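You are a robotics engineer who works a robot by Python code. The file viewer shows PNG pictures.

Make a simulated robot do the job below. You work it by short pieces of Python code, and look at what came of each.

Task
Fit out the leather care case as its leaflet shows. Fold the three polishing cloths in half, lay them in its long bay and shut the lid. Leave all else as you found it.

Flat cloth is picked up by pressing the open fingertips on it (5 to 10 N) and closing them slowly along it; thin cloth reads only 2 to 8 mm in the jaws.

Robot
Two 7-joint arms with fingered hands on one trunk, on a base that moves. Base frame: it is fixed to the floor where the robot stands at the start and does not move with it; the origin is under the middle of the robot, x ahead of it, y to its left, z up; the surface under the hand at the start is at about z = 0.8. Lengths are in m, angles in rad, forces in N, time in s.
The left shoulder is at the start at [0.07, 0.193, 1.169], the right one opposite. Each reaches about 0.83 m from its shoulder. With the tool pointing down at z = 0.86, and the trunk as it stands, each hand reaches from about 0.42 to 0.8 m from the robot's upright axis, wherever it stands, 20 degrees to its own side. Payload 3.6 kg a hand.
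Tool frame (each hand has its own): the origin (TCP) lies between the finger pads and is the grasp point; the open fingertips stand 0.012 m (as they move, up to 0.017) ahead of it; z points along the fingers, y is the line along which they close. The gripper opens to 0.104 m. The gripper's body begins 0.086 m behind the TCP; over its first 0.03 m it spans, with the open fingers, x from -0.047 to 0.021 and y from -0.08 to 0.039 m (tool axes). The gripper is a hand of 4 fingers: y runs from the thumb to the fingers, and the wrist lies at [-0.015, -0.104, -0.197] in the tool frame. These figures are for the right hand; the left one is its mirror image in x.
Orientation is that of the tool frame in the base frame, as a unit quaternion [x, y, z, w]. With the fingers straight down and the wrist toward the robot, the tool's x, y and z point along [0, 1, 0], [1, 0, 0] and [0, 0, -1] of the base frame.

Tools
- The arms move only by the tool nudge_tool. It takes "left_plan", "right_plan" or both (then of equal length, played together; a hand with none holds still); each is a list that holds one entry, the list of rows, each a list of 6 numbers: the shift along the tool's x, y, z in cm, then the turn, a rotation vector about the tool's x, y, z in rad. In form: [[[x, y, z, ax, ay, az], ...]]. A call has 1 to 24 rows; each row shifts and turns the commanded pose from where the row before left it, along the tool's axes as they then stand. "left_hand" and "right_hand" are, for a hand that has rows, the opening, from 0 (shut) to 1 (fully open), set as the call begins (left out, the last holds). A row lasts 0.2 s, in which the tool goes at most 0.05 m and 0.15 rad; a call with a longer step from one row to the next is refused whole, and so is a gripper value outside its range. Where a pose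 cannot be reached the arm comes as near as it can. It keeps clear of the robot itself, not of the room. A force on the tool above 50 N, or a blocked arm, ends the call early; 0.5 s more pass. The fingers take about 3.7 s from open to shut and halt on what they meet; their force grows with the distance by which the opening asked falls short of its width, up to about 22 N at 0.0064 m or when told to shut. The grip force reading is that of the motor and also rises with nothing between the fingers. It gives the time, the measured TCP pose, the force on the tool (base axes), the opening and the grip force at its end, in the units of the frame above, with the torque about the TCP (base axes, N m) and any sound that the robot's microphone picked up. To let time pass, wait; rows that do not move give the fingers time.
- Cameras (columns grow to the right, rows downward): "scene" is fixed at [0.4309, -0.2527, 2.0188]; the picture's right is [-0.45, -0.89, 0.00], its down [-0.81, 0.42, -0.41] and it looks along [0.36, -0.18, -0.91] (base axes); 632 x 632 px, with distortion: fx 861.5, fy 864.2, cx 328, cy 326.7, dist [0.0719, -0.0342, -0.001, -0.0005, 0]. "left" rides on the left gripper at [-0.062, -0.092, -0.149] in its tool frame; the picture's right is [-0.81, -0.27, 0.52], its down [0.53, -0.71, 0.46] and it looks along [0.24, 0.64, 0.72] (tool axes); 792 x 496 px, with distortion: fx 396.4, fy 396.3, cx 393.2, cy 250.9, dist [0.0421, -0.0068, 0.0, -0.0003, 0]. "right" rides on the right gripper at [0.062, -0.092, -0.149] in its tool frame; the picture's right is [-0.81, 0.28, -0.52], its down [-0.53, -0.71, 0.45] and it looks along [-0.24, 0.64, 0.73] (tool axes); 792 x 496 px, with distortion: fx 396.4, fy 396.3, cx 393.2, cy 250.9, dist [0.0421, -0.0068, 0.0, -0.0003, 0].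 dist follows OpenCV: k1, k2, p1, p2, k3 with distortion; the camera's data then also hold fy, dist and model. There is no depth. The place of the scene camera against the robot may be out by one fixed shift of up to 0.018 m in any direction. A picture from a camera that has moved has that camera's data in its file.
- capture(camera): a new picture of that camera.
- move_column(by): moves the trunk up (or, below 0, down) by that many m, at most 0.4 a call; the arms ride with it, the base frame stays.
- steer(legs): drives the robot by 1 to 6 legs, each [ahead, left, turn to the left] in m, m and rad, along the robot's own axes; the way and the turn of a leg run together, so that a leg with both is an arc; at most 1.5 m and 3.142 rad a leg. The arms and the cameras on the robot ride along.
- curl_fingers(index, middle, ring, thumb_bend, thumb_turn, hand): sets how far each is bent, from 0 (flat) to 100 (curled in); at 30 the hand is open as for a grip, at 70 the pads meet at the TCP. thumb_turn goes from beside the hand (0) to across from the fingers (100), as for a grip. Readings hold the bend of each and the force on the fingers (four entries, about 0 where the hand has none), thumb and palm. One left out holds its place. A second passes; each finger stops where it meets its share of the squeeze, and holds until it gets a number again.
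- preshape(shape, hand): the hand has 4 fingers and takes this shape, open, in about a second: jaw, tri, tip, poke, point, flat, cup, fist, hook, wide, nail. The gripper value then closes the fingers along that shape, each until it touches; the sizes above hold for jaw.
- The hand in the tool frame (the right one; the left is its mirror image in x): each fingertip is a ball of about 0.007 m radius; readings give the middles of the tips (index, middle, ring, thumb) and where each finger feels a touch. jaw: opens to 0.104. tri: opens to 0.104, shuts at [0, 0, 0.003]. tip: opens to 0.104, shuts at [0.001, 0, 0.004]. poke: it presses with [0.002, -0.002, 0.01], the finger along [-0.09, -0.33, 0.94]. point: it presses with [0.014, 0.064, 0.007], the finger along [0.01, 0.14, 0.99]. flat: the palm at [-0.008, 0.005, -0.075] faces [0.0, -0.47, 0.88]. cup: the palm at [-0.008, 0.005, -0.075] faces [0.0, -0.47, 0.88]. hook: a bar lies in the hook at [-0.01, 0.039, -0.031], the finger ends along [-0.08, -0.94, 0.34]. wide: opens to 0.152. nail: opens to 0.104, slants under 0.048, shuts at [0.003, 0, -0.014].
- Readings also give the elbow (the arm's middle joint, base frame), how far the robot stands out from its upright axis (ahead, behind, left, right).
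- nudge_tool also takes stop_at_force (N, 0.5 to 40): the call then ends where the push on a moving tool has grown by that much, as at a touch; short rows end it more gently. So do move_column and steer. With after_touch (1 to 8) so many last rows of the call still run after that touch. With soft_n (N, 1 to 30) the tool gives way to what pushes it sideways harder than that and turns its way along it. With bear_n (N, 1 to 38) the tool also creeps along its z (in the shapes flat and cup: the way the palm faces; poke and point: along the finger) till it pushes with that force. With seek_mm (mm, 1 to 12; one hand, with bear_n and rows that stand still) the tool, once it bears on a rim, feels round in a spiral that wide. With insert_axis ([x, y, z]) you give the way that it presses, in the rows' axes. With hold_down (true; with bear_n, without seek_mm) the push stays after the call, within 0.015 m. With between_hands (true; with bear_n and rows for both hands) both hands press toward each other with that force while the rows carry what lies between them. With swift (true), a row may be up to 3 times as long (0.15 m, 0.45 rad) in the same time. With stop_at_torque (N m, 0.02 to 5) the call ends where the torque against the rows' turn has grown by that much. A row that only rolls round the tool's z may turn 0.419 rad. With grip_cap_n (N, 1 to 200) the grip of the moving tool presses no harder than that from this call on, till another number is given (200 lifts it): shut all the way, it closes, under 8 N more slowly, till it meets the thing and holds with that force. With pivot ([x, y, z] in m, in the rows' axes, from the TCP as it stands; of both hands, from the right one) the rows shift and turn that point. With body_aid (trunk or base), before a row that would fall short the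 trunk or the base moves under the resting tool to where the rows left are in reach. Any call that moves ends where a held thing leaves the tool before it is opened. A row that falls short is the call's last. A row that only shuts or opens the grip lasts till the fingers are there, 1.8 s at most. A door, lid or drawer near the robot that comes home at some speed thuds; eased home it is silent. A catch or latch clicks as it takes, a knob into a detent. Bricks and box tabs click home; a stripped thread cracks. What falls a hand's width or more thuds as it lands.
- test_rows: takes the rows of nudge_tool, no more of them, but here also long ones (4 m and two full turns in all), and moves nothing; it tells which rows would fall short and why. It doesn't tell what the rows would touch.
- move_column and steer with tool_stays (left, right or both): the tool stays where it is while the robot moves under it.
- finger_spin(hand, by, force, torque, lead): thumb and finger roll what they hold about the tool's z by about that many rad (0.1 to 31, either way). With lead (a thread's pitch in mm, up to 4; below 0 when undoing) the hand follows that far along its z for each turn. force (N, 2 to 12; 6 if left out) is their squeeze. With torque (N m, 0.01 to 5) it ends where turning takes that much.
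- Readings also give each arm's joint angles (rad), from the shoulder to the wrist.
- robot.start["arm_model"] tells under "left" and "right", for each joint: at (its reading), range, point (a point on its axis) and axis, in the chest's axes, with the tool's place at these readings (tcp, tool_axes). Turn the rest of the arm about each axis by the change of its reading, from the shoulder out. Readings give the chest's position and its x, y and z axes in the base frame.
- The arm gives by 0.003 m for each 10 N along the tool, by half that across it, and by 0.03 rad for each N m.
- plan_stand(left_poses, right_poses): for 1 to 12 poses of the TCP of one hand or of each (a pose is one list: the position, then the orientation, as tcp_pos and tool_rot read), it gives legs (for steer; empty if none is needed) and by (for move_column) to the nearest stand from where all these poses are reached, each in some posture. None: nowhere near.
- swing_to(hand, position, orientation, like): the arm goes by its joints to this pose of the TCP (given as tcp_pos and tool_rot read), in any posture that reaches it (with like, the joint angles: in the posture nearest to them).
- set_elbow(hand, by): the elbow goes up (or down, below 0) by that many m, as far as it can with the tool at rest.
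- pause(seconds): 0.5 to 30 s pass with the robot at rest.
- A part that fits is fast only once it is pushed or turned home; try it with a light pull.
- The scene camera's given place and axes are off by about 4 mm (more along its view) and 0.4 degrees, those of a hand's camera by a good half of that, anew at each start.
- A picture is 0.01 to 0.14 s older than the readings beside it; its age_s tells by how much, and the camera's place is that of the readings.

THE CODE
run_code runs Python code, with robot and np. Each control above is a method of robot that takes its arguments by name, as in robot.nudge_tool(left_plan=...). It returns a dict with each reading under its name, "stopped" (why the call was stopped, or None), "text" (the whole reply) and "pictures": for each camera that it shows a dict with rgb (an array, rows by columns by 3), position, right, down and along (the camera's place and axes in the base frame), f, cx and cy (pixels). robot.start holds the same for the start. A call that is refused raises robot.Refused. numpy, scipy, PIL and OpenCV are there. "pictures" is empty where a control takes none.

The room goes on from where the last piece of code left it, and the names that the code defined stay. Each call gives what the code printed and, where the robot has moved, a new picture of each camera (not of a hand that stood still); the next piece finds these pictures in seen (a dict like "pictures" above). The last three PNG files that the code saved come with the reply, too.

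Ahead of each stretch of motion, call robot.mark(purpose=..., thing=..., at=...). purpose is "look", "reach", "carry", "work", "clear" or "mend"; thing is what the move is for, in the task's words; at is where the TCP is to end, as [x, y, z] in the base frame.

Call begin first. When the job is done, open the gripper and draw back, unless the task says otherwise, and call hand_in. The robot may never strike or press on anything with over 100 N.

Request:
begin()

```text
The code runs in /workdir/runs/start0.
t: 0.0
left_tcp_pos: [0.4973, -0.0242, 0.9501]
left_tool_rot: [0.707, 0.707, 0.0, 0.0]
left_force: [0.0, 0.0, 0.0]
left_ft_torque: [0.0, 0.0, 0.0]
left_finger_gap: 0.1037
left_finger_force: 0.1
left_shape: jaw
left_bend: [30.0, 30.0, 30.0, 30.0, 97.0]
left_finger forces: [0.0, 0.0, 0.0, 0.0, 0.1, 0.0]
left_fingertips: [[-0.0063, 0.0581, 0.0034], [0.0118, 0.0588, 0.004], [0.0281, 0.0598, -0.0001], [0.0002, -0.06, 0.002]]
left_joint angles: [1.843, 0.363, -1.412, 1.967, 0.761, -1.695, 1.485]
left_elbow: [0.366, 0.276, 1.109]
right_tcp_pos: [0.3616, -0.4565, 0.9873]
right_tool_rot: [0.708, 0.706, 0.001, 0.002]
right_force: [0.0, 0.0, 0.0]
right_ft_torque: [0.0, 0.0, 0.0]
right_finger_gap: 0.1037
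right_finger_force: 0.0
right_shape: jaw
right_bend: [30.0, 30.0, 30.0, 30.0, 97.0]
right_finger forces: [0.0, 0.0, 0.0, 0.0, 0.1, 0.0]
right_fingertips: [[0.0056, 0.0583, 0.002], [-0.0113, 0.0594, 0.0044], [-0.0278, 0.0591, 0.0002], [-0.0001, -0.0589, 0.0024]]
right_joint angles: [0.67, 2.388, -0.859, 2.157, -0.452, 0.134, 2.517]
right_elbow: [0.051, -0.422, 1.382]
trunk travel left (down, up): [-0.403, 0.133]
robot x, y, heading: [0.0018, -0.0004, -0.001]
stands out: [0.57, 0.26, 0.34, 0.55]
chest position: [0.0524, -0.0, 1.1789]
chest axes: [[0.8827, 0.0, -0.47], [0.0, 1.0, 0.0], [0.47, 0.0, 0.8827]]
at 0 s; pictures: scene, right, left
```

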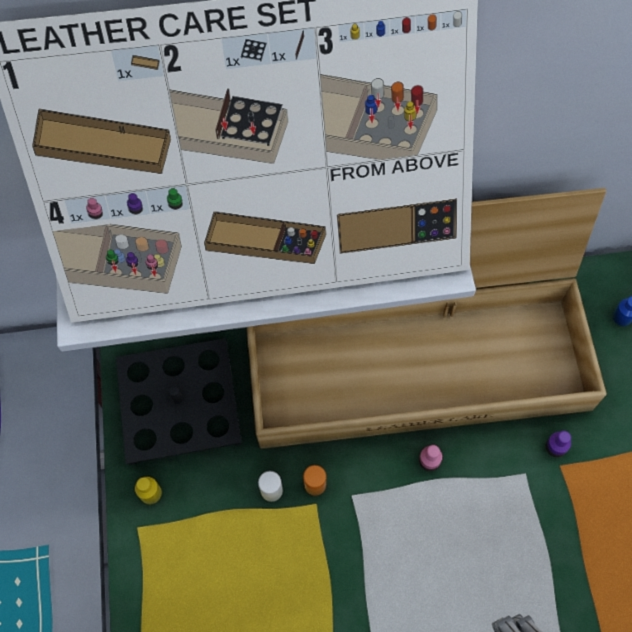

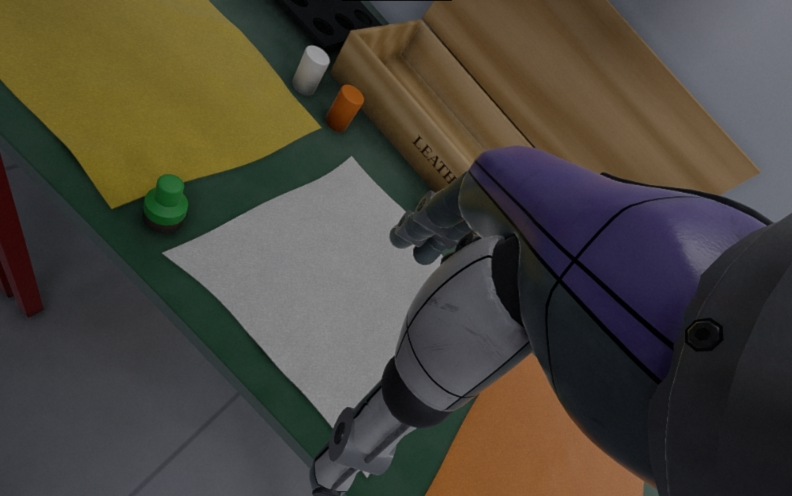

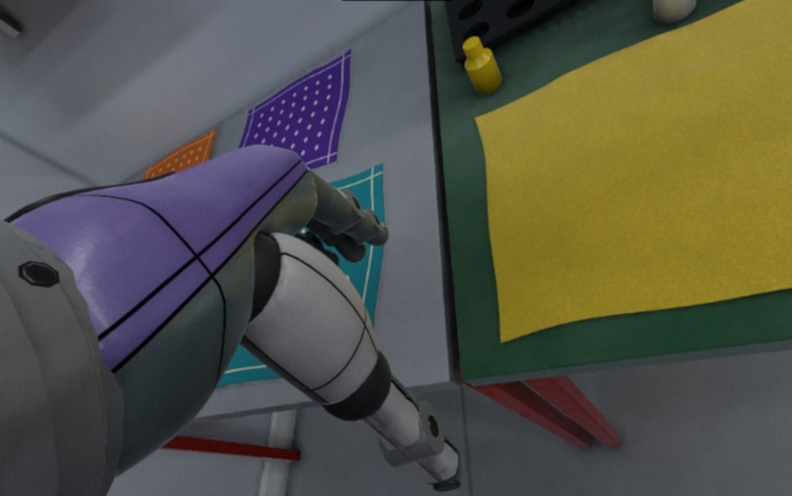

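```python
from PIL import Image
import cv2, os, json
S=robot.start
print(S.keys())
for k,p in S['pictures'].items():
    print(k,{a:(b if a!='rgb' else b.shape) for a,b in p.items()})
    Image.fromarray(p['rgb']).save(f'start_{k}.png')
def crop(img,box,s,name):
    im=Image.fromarray(img).crop(box); im=im.resize((int(im.width*s),int(im.height*s)),Image.LANCZOS); im.save(name); return name
sc=S['pictures']['scene']['rgb']
crop(sc,(150,0,480,190),4,'a.png')
crop(sc,(30,150,480,330),3,'b.png')
crop(sc,(90,180,632,520),2.5,'c.png')
print(S['arm_model'])
print(os.getcwd(),os.listdir('.'))
```

```text
dict_keys(['stopped', 'text', 't', 'left_tcp_pos', 'left_tool_rot', 'left_force', 'left_ft_torque', 'left_finger_gap', 'left_finger_force', 'left_shape', 'left_bend', 'left_finger forces', 'left_fingertips', 'left_joint angles', 'left_elbow', 'right_tcp_pos', 'right_tool_rot', 'right_force', 'right_ft_torque', 'right_finger_gap', 'right_finger_force', 'right_shape', 'right_bend', 'right_finger forces', 'right_fingertips', 'right_joint angles', 'right_elbow', 'trunk travel left (down, up)', 'robot x, y, heading', 'stands out', 'chest position', 'chest axes', 'pictures', 'arm_model'])
scene {'position': array([ 0.4309, -0.2527,  2.0188]), 'right': array([-0.4549, -0.8905,  0.    ]), 'down': array([-0.8139,  0.4158, -0.4057]), 'along': array([ 0.3613, -0.1846, -0.914 ]), 'f': 861.5, 'cx': 328.0, 'cy': 326.7, 'fy': 864.2, 'dist': array([ 0.0719, -0.0342, -0.001 , -0.0005,  0.    ]), 'model': 'radial', 'age_s': 0.049, 'rgb': (632, 632, 3)}
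right {'position': array([ 0.2696, -0.3944,  1.1358]), 'right': array([ 0.2723, -0.8097,  0.5198]), 'down': array([-0.7129, -0.5326, -0.4562]), 'along': array([ 0.6463, -0.2464, -0.7223]), 'f': 396.4, 'cx': 393.2, 'cy': 250.9, 'fy': 396.3, 'dist': array([ 0.0421, -0.0068,  0.    , -0.0003,  0.    ]), 'model': 'radial', 'age_s': 0.044, 'rgb': (496, 792, 3)}
left {'position': array([ 0.4056, -0.0853,  1.0987]), 'right': array([-0.2744, -0.8113, -0.5163]), 'down': array([-0.7139,  0.5315, -0.4558]), 'along': array([ 0.6442,  0.2435, -0.725 ]), 'f': 396.4, 'cx': 393.2, 'cy': 250.9, 'fy': 396.3, 'dist': array([ 0.0421, -0.0068,  0.    , -0.0003,  0.    ]), 'model': 'radial', 'age_s': 0.046, 'rgb': (496, 792, 3)}
{'left': {'at': [1.8422, 0.36268, -1.41249, 1.96751, 0.76114, -1.69454, 1.48528], 'range': [[-1.15192, 2.96706], [-0.40143, 2.56563], [-2.56563, 2.56563], [0.03491, 2.51327], [-2.86234, 2.86234], [-2.00713, 2.00713], [-3.00197, 3.00197]], 'point': [[0.02, 0.1246, 0.0], [0.02, 0.1926, 0.0], [0.1043, 0.2258, 0.0235], [0.3096, 0.2764, 0.0854], [0.3302, 0.1844, 0.1069], [0.3154, -0.0092, 0.1323], [0.3652, -0.0092, 0.109]], 'axis': [[0.0, -1.0, 0.0], [-0.2682, 0.0, 0.9634], [-0.9007, -0.3548, -0.2507], [0.3187, -0.1473, -0.9363], [0.0757, 0.9887, -0.1298], [-0.4209, -0.0863, -0.903], [-0.9064, -0.0001, 0.4225]], 'slides': [False, False, False, False, False, False, False], 'tcp': [0.5002, -0.0242, 0.0072], 'tool_axes': [[-0.0004, 1.0, -0.0008], [0.8829, 0.0007, 0.4696], [0.4696, -0.0005, -0.8829]]}, 'right': {'at': [0.66986, 2.38761, -0.8594, 2.15758, -0.45134, 0.13439, 2.51589], 'range': [[-1.15192, 2.96706], [-0.40143, 2.56563], [-2.56563, 2.56563], [0.03491, 2.51327], [-2.86234, 2.86234], [-2.00713, 2.00713], [-3.00197, 3.00197]], 'point': [[0.02, -0.1246, 0.0], [0.02, -0.1926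, 0.0], [-0.0224, -0.2567, 0.0535], [-0.0969, -0.4223, 0.1782], [-0.0073, -0.4553, 0.1629], [0.1777, -0.4711, 0.1007], [0.2276, -0.4712, 0.0776]], 'axis': [[0.0, -1.0, 0.0], [-0.7839, 0.0, -0.6209], [-0.4526, -0.6846, 0.5714], [0.3162, 0.476, 0.8207], [0.9449, -0.0807, -0.3173], [0.2475, 0.8103, 0.5312], [0.9077, -0.0022, -0.4197]], 'slides': [False, False, False, False, False, False, False], 'tcp': [0.363, -0.4565, -0.0238], 'tool_axes': [[0.0022, 1.0, -0.0004], [0.8814, -0.0017, 0.4723], [0.4723, -0.0014, -0.8814]]}}
/workdir/runs/start0 ['start_scene.png', 'now.json', '.link', '.new', 'a.png', '.mark', 'c.png', '.shown', 'start_right.png', 'printed.txt', 'start_left.png', 'pics', 'b.png']
at 0 s; pictures: a.png, b.png, c.png
```

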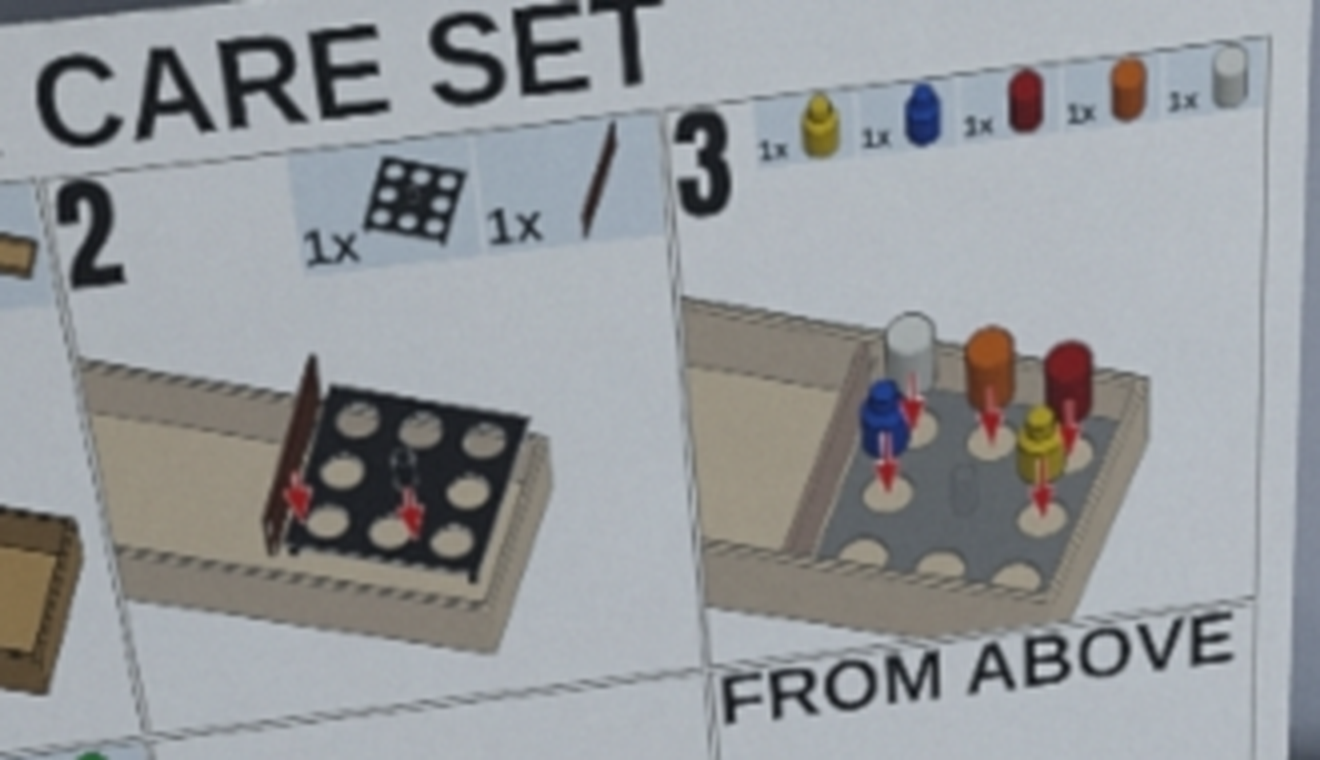

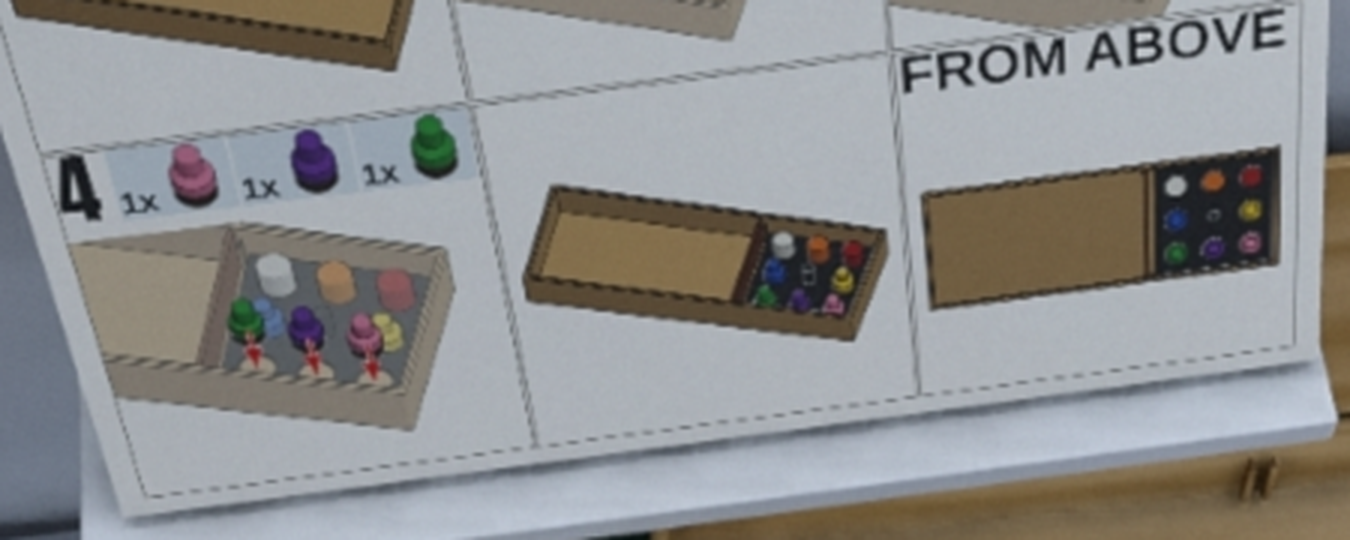

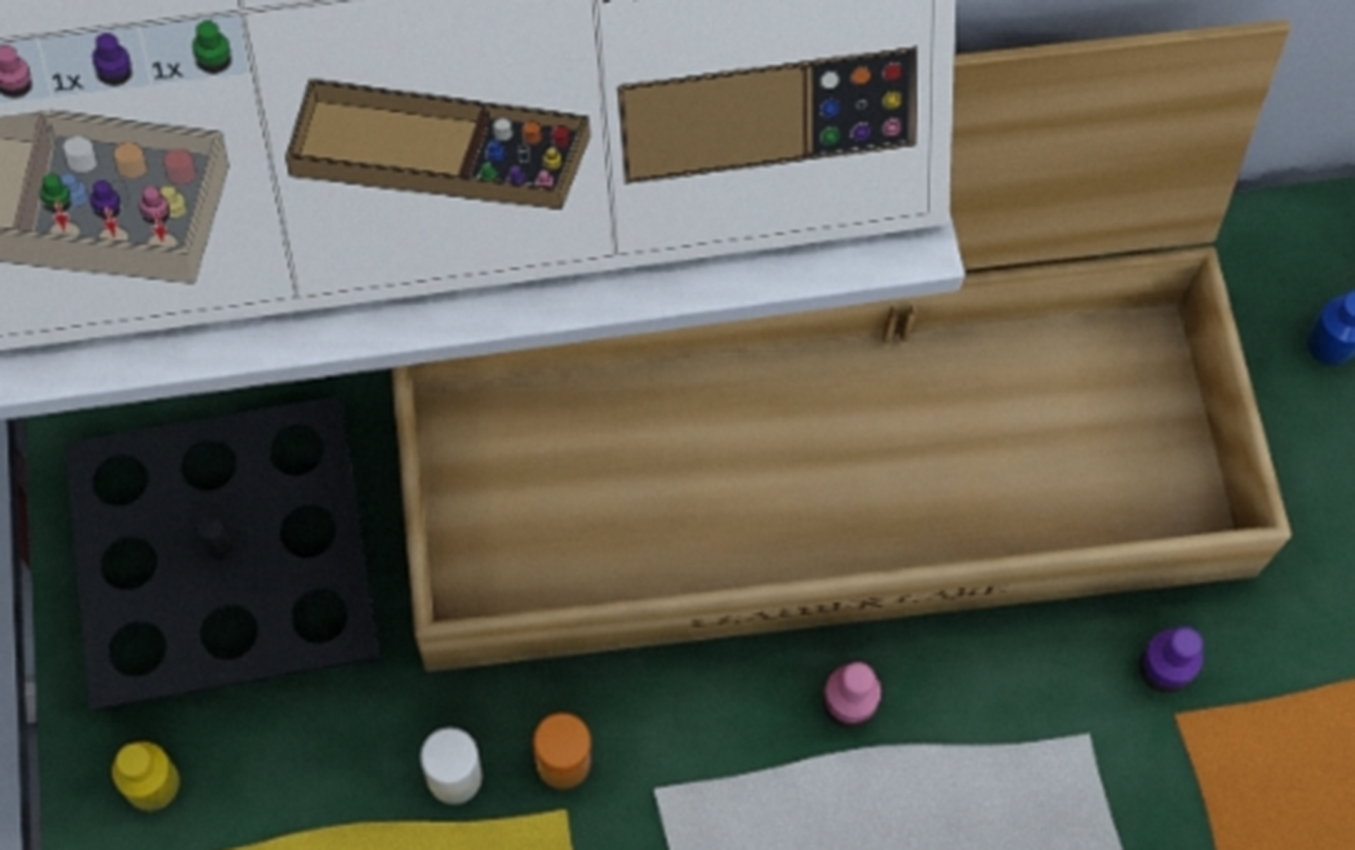

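```python
from scipy.spatial.transform import Rotation as Rot
def camR(p): return np.array([p['right'],p['down'],p['along']])
def proj(p,P):
    P=np.atleast_2d(np.asarray(P,float)); q=(P-p['position'])@camR(p).T
    x=q[:,0]/q[:,2]; y=q[:,1]/q[:,2]; k1,k2,p1,p2,k3=p['dist']; r2=x*x+y*y
    d=1+k1*r2+k2*r2*r2+k3*r2**3
    xd=x*d+2*p1*x*y+p2*(r2+2*x*x); yd=y*d+p1*(r2+2*y*y)+2*p2*x*y
    uv=np.c_[p['f']*xd+p['cx'],p['fy']*yd+p['cy']]
    uv[(q[:,2]<=0.01)|(r2>2.2)]=-9999
    return uv
def ray(p,u,v):
    K=np.array([[p['f'],0,p['cx']],[0,p['fy'],p['cy']],[0,0,1]])
    xy=cv2.undistortPointsIter(np.array([[[u,v]]],float),K,np.array(p['dist']),None,None,(3,50,1e-9))[0,0]
    d=camR(p).T@np.array([xy[0],xy[1],1]); return d/np.linalg.norm(d)
def atz(p,u,v,z):
    d=ray(p,u,v); return p['position']+d*(z-p['position'][2])/d[2]
def tri(obs):
    A=np.zeros((3,3));b=np.zeros(3)
    for p,u,v in obs:
        d=ray(p,u,v);M=np.eye(3)-np.outer(d,d);A+=M;b+=M@p['position']
    X=np.linalg.solve(A,b)
    return X,[float(np.linalg.norm(np.cross(X-p['position'],ray(p,u,v)))) for p,u,v in obs]
def ortho(p,z,xr,yr,res=0.001,name=None,grid=0.05,gain=1.0):
    xs=np.arange(xr[1],xr[0],-res); ys=np.arange(yr[1],yr[0],-res)
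    X,Y=np.meshgrid(xs,ys,indexing='ij')
    uv=proj(p,np.c_[X.ravel(),Y.ravel(),np.full(X.size,z)]).reshape(X.shape+(2,)).astype(np.float32)
    im=cv2.remap(p['rgb'],uv[...,0],uv[...,1],cv2.INTER_CUBIC)
    im=np.clip(im.astype(float)*gain,0,255).astype(np.uint8)
    if grid:
        ov=im.copy()
        for x in np.arange(np.ceil(xr[0]/grid)*grid,xr[1],grid):
            r=int(round((xr[1]-x)/res)); cv2.line(ov,(0,r),(im.shape[1],r),(0,255,255),1); cv2.putText(im,f'{x:.2f}',(2,r-2),0,0.4,(255,255,0),1);cv2.putText(ov,f'{x:.2f}',(2,r-2),0,0.4,(255,255,0),1)
        for y in np.arange(np.ceil(yr[0]/grid)*grid,yr[1],grid):
            c=int(round((yr[1]-y)/res)); cv2.line(ov,(c,0),(c,im.shape[0]),(0,255,255),1); cv2.putText(im,f'{y:.2f}',(c+2,12),0,0.4,(255,255,0),1);cv2.putText(ov,f'{y:.2f}',(c+2,12),0,0.4,(255,255,0),1)
        im=cv2.addWeighted(im,0.75,ov,0.25,0)
    if name: Image.fromarray(im).save(name)
    return im
P0=S['pictures']
np.set_printoptions(precision=4,suppress=True)
print('yellow corner TL',tri([(P0['scene'],138,527),(P0['left'],476,118)]))
print('yellow corner TR',tri([(P0['scene'],317,504),(P0['right'],321,127)]))
print('white corner TL',tri([(P0['scene'],352,495),(P0['right'],352,156)]))
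print('white top',tri([(P0['scene'],270,482),(P0['right'],317,55)]))
print('orange top',tri([(P0['scene'],315,476),(P0['right'],352,94)]))
print('yellow top',tri([(P0['scene'],146,485),(P0['left'],472,42)]))
print('box FL top',tri([(P0['scene'],257,434),(P0['right'],351,31)]))
print('lid TR',tri([(P0['scene'],605,189),(P0['right'],759,172)]))
ortho(P0['scene'],0.8,(0.2,1.1),(-0.9,0.3),name='a.png')
ortho(P0['right'],0.8,(0.2,1.1),(-0.9,0.3),name='b.png',gain=1.6)
ortho(P0['left'],0.8,(0.2,1.1),(-0.6,0.6),name='c.png',gain=1.6);
```

```text
yellow corner TL (array([ 0.7589, -0.127 ,  0.8082]), [0.002026750931061204, 0.0020267509310612384])
yellow corner TR (array([ 0.676 , -0.3611,  0.8008]), [0.0006534423110338317, 0.0006534423110338598])
white corner TL (array([ 0.6646, -0.4112,  0.8013]), [0.0008799729215866432, 0.0008799729215866155])
white top (array([ 0.7228, -0.313 ,  0.8482]), [0.000734466132965403, 0.0007344661329654901])
orange top (array([ 0.7018, -0.3715,  0.8487]), [0.000503386029101256, 0.0005033860291012581])
yellow top (array([ 0.7917, -0.1618,  0.8626]), [0.0008074802536164341, 0.0008074802536163826])
box FL top (array([ 0.7876, -0.3258,  0.8648]), [0.0015744343644608786, 0.0015744343644608532])
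lid TR (array([ 0.826 , -0.8648,  1.0447]), [7.76270506212465e-05, 7.762705062119316e-05])
at 0 s; pictures: a.png, b.png, c.png
```

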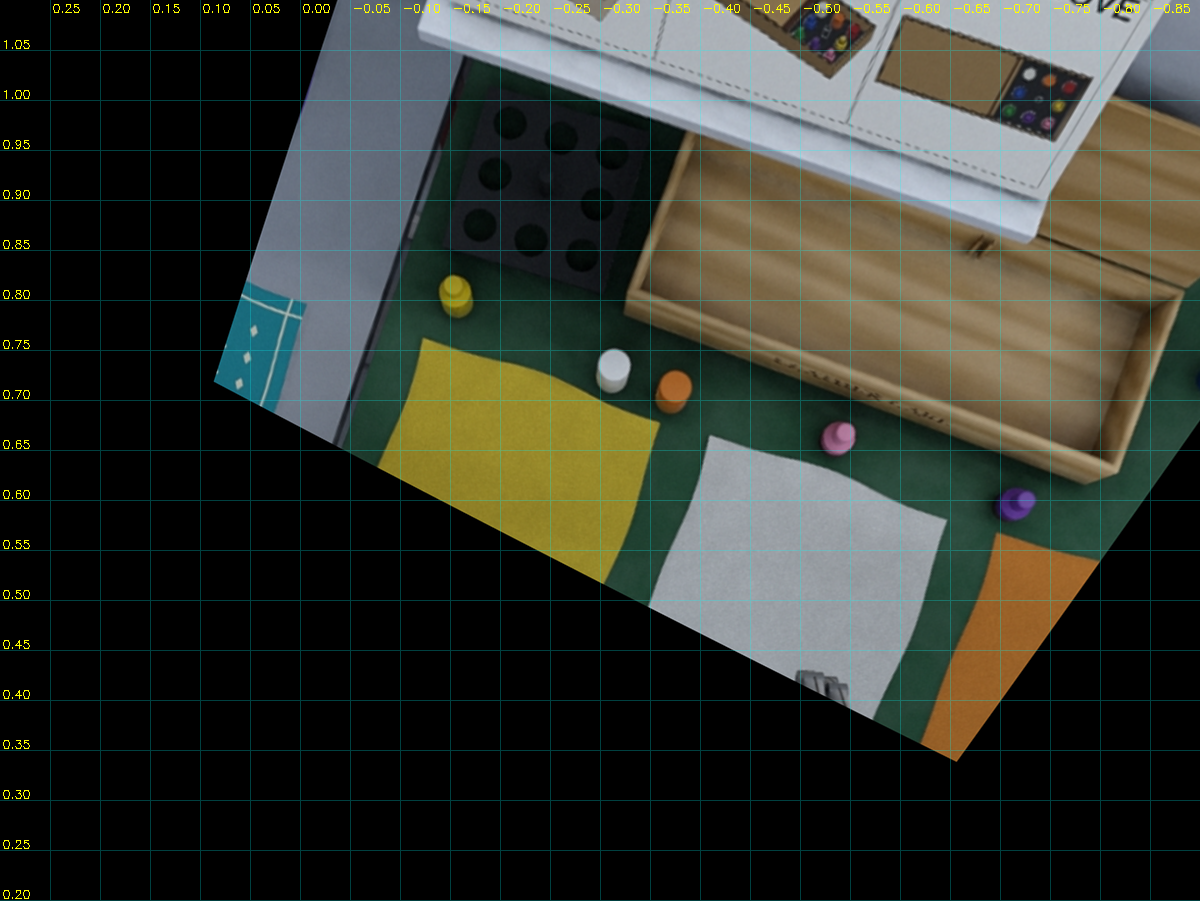

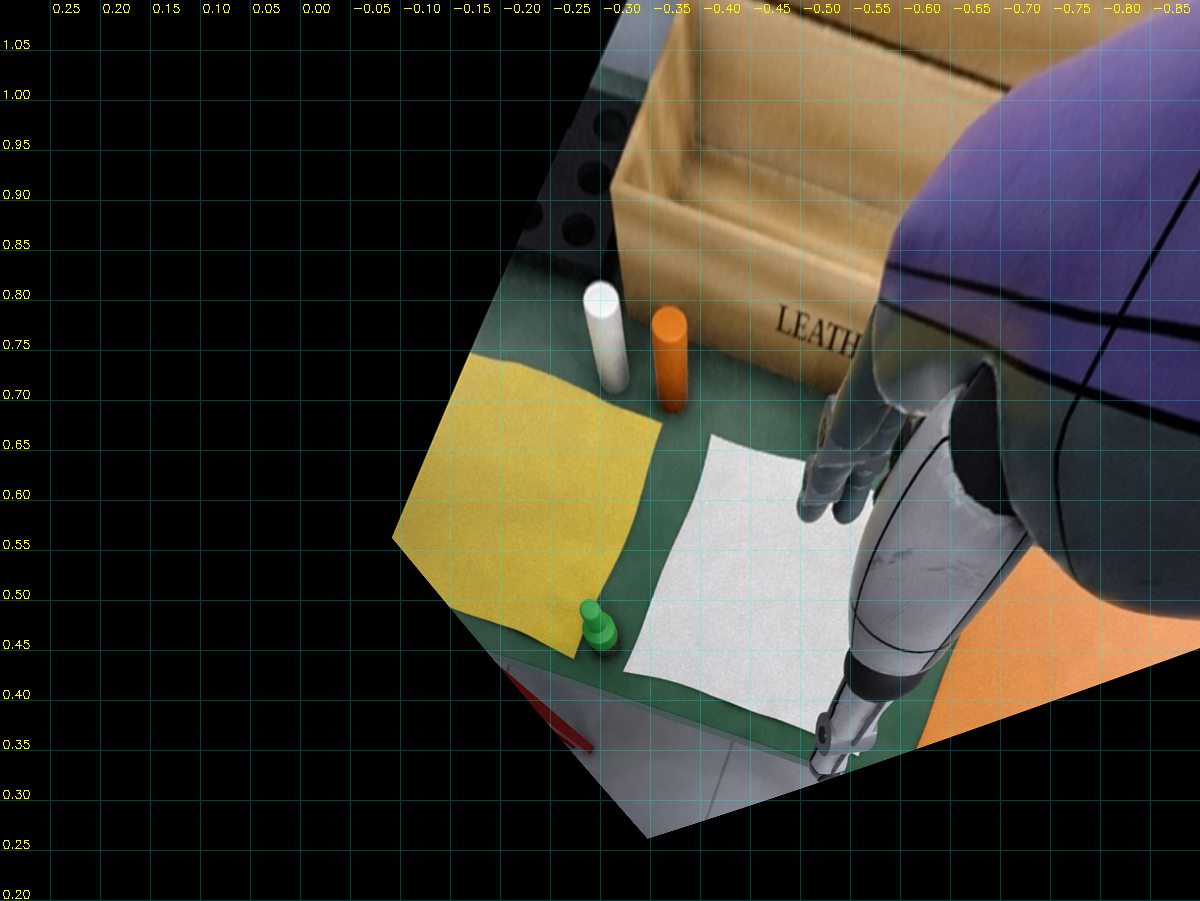

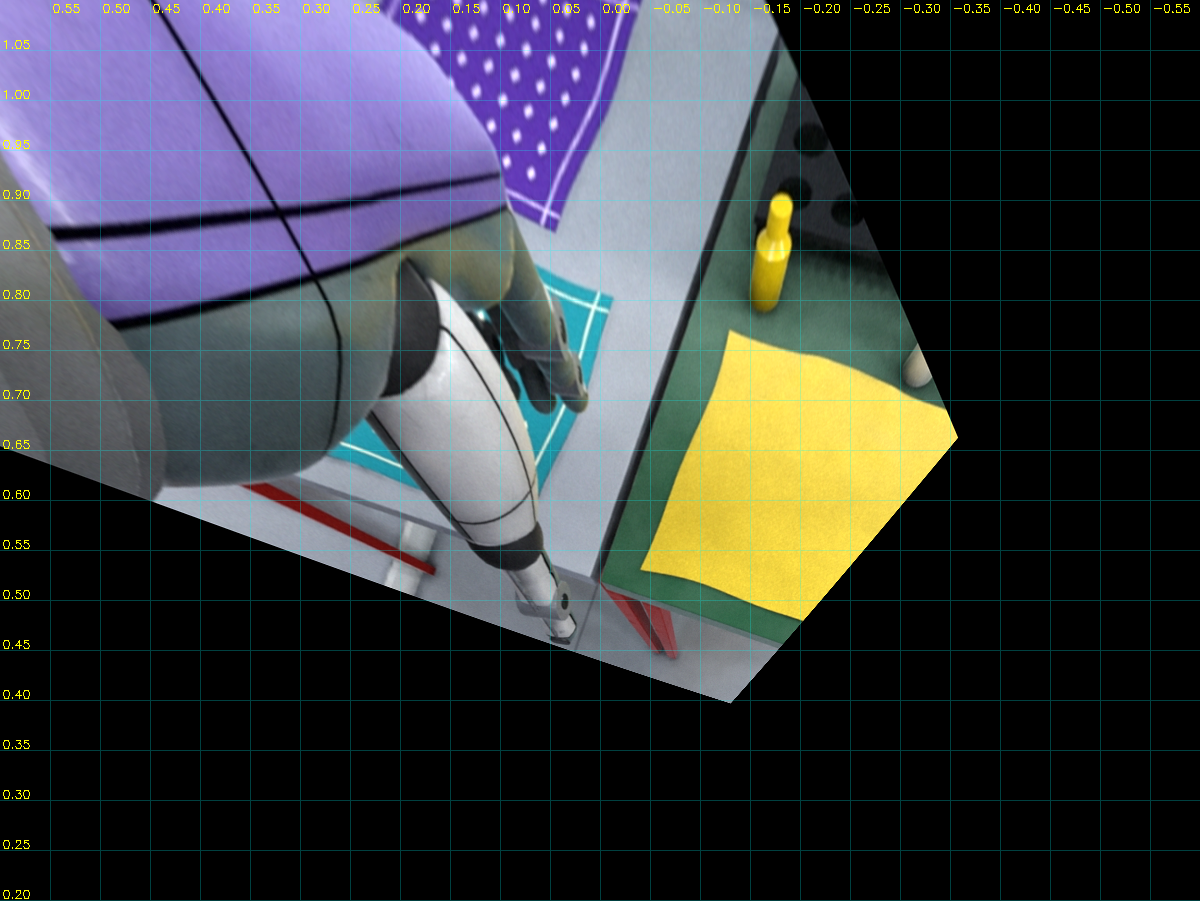

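```python
TH=np.radians(-20.0)
def mkT(th):
    return np.array([[np.cos(th),-np.sin(th),0],[np.sin(th),np.cos(th),0],[0,0,1]])
TB=mkT(TH)   # table->base
def T(P): return np.asarray(P,float)@TB
def B(P): return np.asarray(P,float)@TB.T
ps=P0['scene']
print('cam',T(ps['position']))
for n,(u,v,z) in dict(FLtop=(257,434,.865),FRtop=(605.5,393,.865),BRtop=(576,279,.865),FLbot=(260,448,.8),FRbot=(593,410,.8),wallR=(620,253,.8),wallL=(20,331,.8),
   blue=(622,316,.8),ledgeL=(59,350,.8),ledgeR=(475,294,.8)).items():
    print(n,T(atz(ps,u,v,z)))
def line(a,b): n=np.cross(ray(ps,*a),ray(ps,*b)); return n/np.linalg.norm(n)
up=np.cross(line((0,62),(78,316)),line((467,9),(461,264)));up/=np.linalg.norm(up)
rt=np.cross(line((0,60),(467,9)),line((78,316),(461,264)));rt/=np.linalg.norm(rt)
print(T(up),T(rt),up@rt)
crop(sc,(0,0,330,380),3,'a.png')
crop(sc,(420,0,632,380),3,'b.png')
crop(np.clip(P0['left']['rgb']*1.7,0,255).astype(np.uint8),(0,0,500,250),2.5,'c.png')
```

```text
cam [ 0.4913 -0.0901  2.0188]
FLtop [ 0.8506 -0.0354  0.865 ]
FRtop [ 0.8505 -0.5282  0.865 ]
BRtop [ 1.0311 -0.5302  0.865 ]
FLbot [ 0.8494 -0.0348  0.8   ]
FRbot [ 0.8471 -0.5281  0.8   ]
wallR [ 1.0981 -0.6348  0.8   ]
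wallL [1.0789 0.3121 0.8   ]
blue [ 0.9902 -0.6096  0.8   ]
ledgeL [1.04   0.2536 0.8   ]
ledgeR [ 1.0554 -0.3927  0.8   ]
[-0.505 -0.012 -0.863] [-0.0364  0.9992  0.0171] -0.008406953099548704
at 0 s; pictures: a.png, b.png, c.png
```

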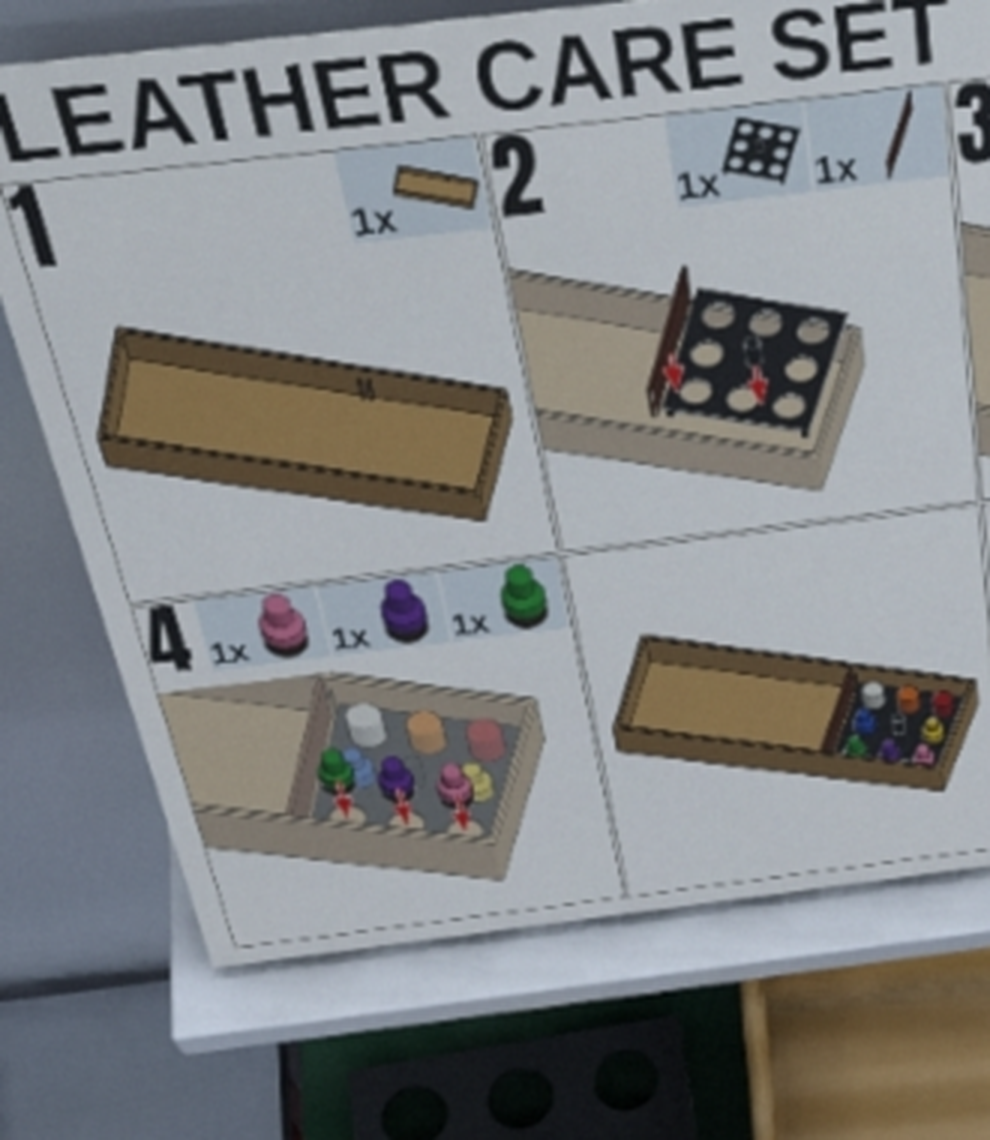

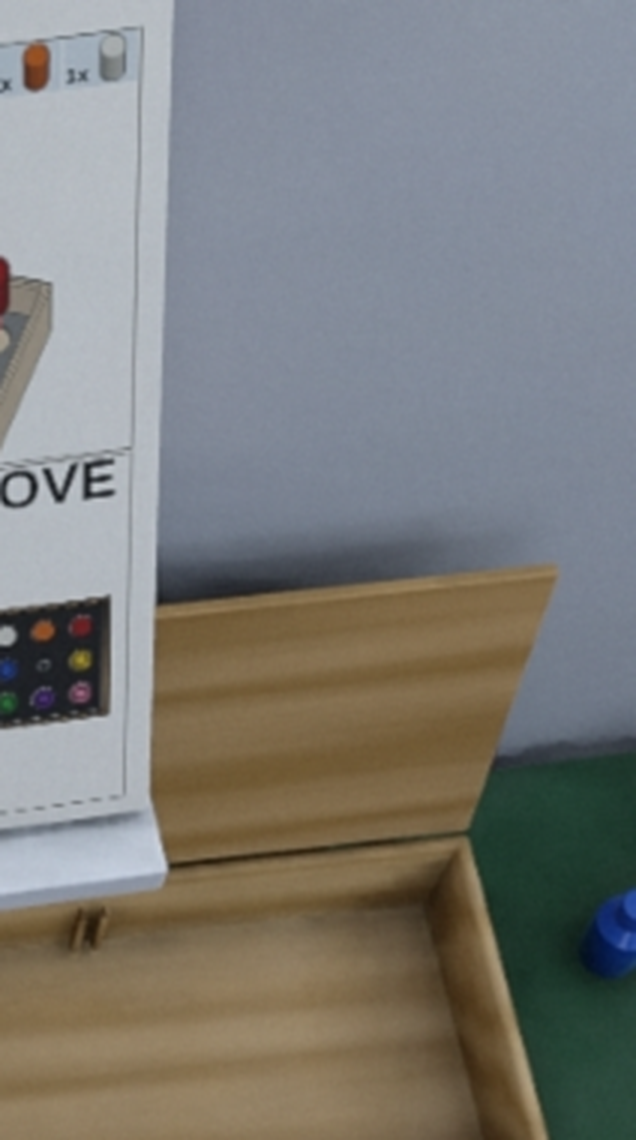

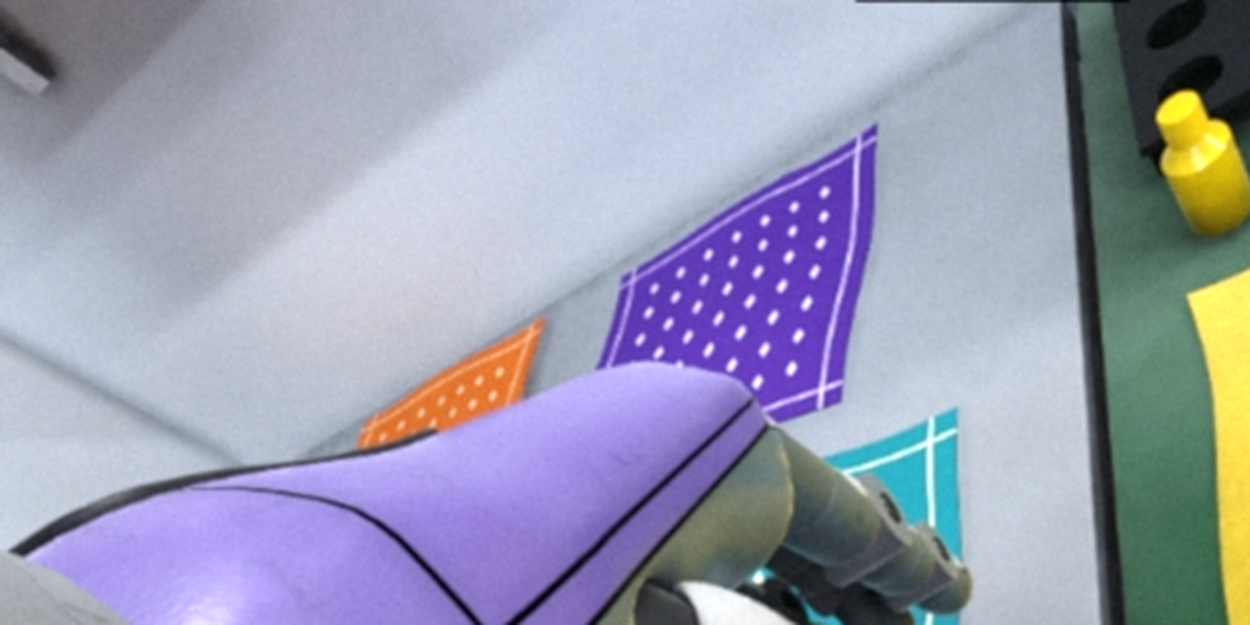

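```python
upT=np.array([0.505,0,0.863]); n=np.array([-0.863,0,0.505]); c=T(ps['position'])
for uw in (1.05,1.08,1.11,1.14):
    d=T(ray(ps,100,11)); top=c+d*(uw-c[0])/d[0]
    def onp(u,v):
        d=T(ray(ps,u,v)); return c+d*((top-c)@n)/(d@n)
    bl=onp(72,322); br=onp(470,270)
    print(uw,top,bl,br,'ledge front',T(atz(ps,58,346,bl[2])),T(atz(ps,475,289,bl[2])))
r=robot.test_rows(right_plan=[[[0,20,0,0,0,0]]]); print(r['text'])
r=robot.test_rows(right_plan=[[[0,40,10,0,0,0]]]); print(r['text'])
print(r.keys())
```

```text
1.05 [1.05   0.0336 1.4553] [0.8947 0.1303 1.19  ] [ 0.8997 -0.2939  1.1985] ledge front [0.8691 0.1447 1.19  ] [ 0.8808 -0.297   1.19  ]
1.08 [1.08   0.0403 1.4251] [0.9164 0.1422 1.1454] [ 0.9216 -0.3048  1.1544] ledge front [0.8894 0.1573 1.1454] [ 0.9017 -0.3081  1.1454]
1.11 [1.11   0.0469 1.3948] [0.938  0.154  1.1009] [ 0.9436 -0.3158  1.1104] ledge front [0.9097 0.1699 1.1009] [ 0.9226 -0.3192  1.1009]
1.14 [1.14   0.0536 1.3646] [0.9597 0.1659 1.0564] [ 0.9655 -0.3267  1.0663] ledge front [0.93   0.1825 1.0564] [ 0.9435 -0.3303  1.0564]
every row is in reach
right fingertips at the last pose, as now bent (base frame): [[0.62, -0.451, 0.985], [0.621, -0.468, 0.984], [0.621, -0.485, 0.988], [0.503, -0.457, 0.986]]
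right hand would fall short: row 1 (row 1: joint 2 at its end (1 is at the shoulder); short by 0.06 m and 0.0 rad; no clear posture reaches the last pose from here; it does with the base 0.1 m ahead and 0.0 to the left and the trunk moved by -0.15; with body_aid the robot looks for a place from which the rows are in reach)
right fingertips at the last pose, as now bent (base frame): [[0.82, -0.451, 0.885], [0.821, -0.468, 0.885], [0.821, -0.485, 0.889], [0.703, -0.457, 0.886]]
dict_keys(['stopped', 'text', 'right hand would fall short', 'right fingertips at the last pose, as now bent (base frame)', 'pictures'])
at 0 s; pictures: scene
```

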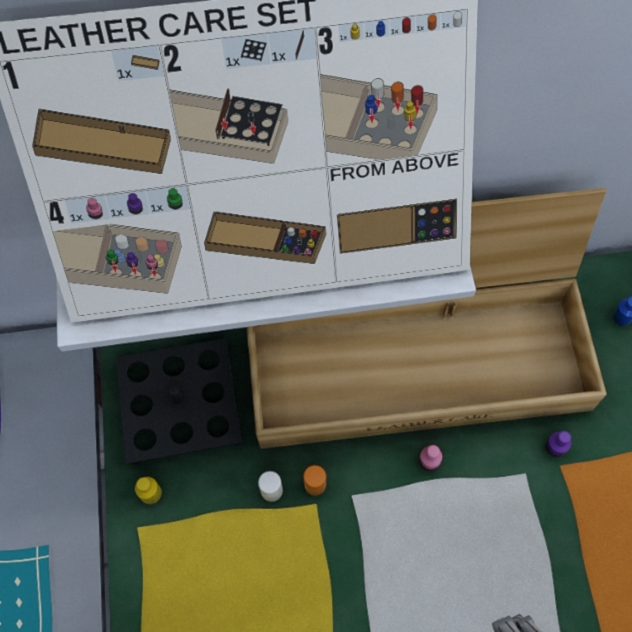

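```python
AM=S['arm_model']
from scipy.optimize import least_squares
def fk_chest(hand,q):
    m=AM[hand]; R=np.eye(3); t=np.zeros(3); pts=[]
    for i in range(7):
        a=np.array(m['axis'][i]);a=a/np.linalg.norm(a); p=np.array(m['point'][i])
        pts.append(R@p+t)
        Ri=Rot.from_rotvec(a*(q[i]-m['at'][i])).as_matrix()
        t=R@(p-Ri@p)+t; R=R@Ri
    return R@np.array(m['tcp'])+t, R@np.array(m['tool_axes']).T, np.array(pts)
def fk(hand,q,st):
    C=np.array(st['chest axes']).T; c=np.array(st['chest position'])
    p,R,pts=fk_chest(hand,q); return C@p+c,C@R,pts@C.T+c
for h in('left','right'):
    p,R,pts=fk(h,S[h+'_joint angles'],S); print(p,S[h+'_tcp_pos']);print(pts)
RDOWN=np.array([[0,1,0],[1,0,0],[0,0,-1.]])  # columns: tool x,y,z in table frame, wrist toward robot
def ori(yaw=0,pitch=0,roll=0):
    "tool rotation in table frame; yaw (deg, left +), pitch (deg, fingers forward +), roll about closing line"
    return Rot.from_euler('z',yaw,degrees=True).as_matrix()@Rot.from_euler('y',-pitch,degrees=True).as_matrix()@Rot.from_euler('x',roll,degrees=True).as_matrix()@RDOWN
def pose(pT,RT): return list(map(float,B(pT)))+list(map(float,Rot.from_matrix(TB@RT).as_quat()))
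for u in (0.94,1.0,1.1,1.2,1.4):
    r=robot.plan_stand(right_poses=[pose([u,-0.445,0.86],ori())]); print(u,r['text'])
r=robot.plan_stand(left_poses=[pose([0.93,0.078,0.86],ori(0,15)),pose([0.94,-0.445,0.86],ori(0,15))]); print(r['text'])
r=robot.plan_stand(right_poses=[pose([0.93,0.078,0.86],ori(0,15)),pose([0.94,-0.445,0.86],ori(0,15))]); print(r['text'])
```

```text
[ 0.4978 -0.0239  0.9506] [0.4973, -0.0242, 0.9501]
[[ 0.0701  0.1246  1.1695]
 [ 0.0701  0.1926  1.1695]
 [ 0.1555  0.2258  1.1507]
 [ 0.3658  0.2765  1.109 ]
 [ 0.3942  0.1845  1.1184]
 [ 0.3932 -0.0091  1.1478]
 [ 0.4263 -0.009   1.1039]]
[ 0.3619 -0.4568  0.9876] [0.3616, -0.4565, 0.9873]
[[ 0.0701 -0.1246  1.1695]
 [ 0.0701 -0.1926  1.1695]
 [ 0.0578 -0.2567  1.2367]
 [ 0.0506 -0.4222  1.3818]
 [ 0.1225 -0.4553  1.3263]
 [ 0.2567 -0.4712  1.1845]
 [ 0.2899 -0.4714  1.1407]]
0.94 legs: [[0.225, -0.225, 0.0]]
by: 0.0
1.0 legs: [[0.225, -0.3, 0.0]]
by: 0.0
1.1 legs: [[0.3, -0.3, 0.0]]
by: -0.1
1.2 legs: [[0.375, -0.45, 0.0]]
by: 0.0
1.4 legs: None
by: None
legs: [[0.375, -0.45, 0.0]]
by: 0.0
legs: [[0.225, -0.15, 0.0]]
by: -0.1
at 0 s; pictures: scene
```

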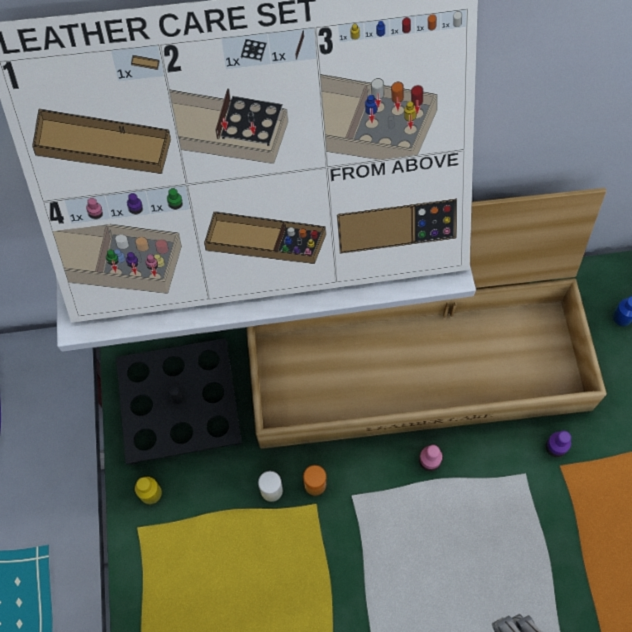

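```python
pl,pr=P0['left'],P0['right']
print('edge',T(atz(pl,464,380,.8)),T(atz(pl,790,342,.8)),T(atz(pr,10,145,.8)),T(atz(pr,305,475,.8)))
print('feet',T(atz(pl,615,443,0)),T(atz(pl,585,445,0)),T(atz(pr,33,313,0)),T(atz(pr,5,296,0)),T(atz(pl,298,455,0)))
print('green',T(atz(pr,165,218,.8)))
g=lambda im,k=1.8: np.clip(im*float(k),0,255).astype(np.uint8)
crop(g(pr['rgb']),(0,100,400,496),2.5,'a.png')
crop(g(pl['rgb']),(130,330,792,496),2,'b.png')
crop(g(sc,2.5),(100,325,270,480),6,'c.png')
```

```text
edge [0.4875 0.1762 0.8   ] [ 0.4895 -0.0142  0.8   ] [ 0.4867 -0.0302  0.8   ] [ 0.4815 -0.3643  0.8   ]
feet [0.5248 0.1488 0.    ] [0.522  0.2107 0.    ] [0.5222 0.1443 0.    ] [0.5077 0.2066 0.    ] [0.5207 1.0882 0.    ]
green [ 0.5352 -0.1312  0.8   ]
at 0 s; pictures: a.png, b.png, c.png
```

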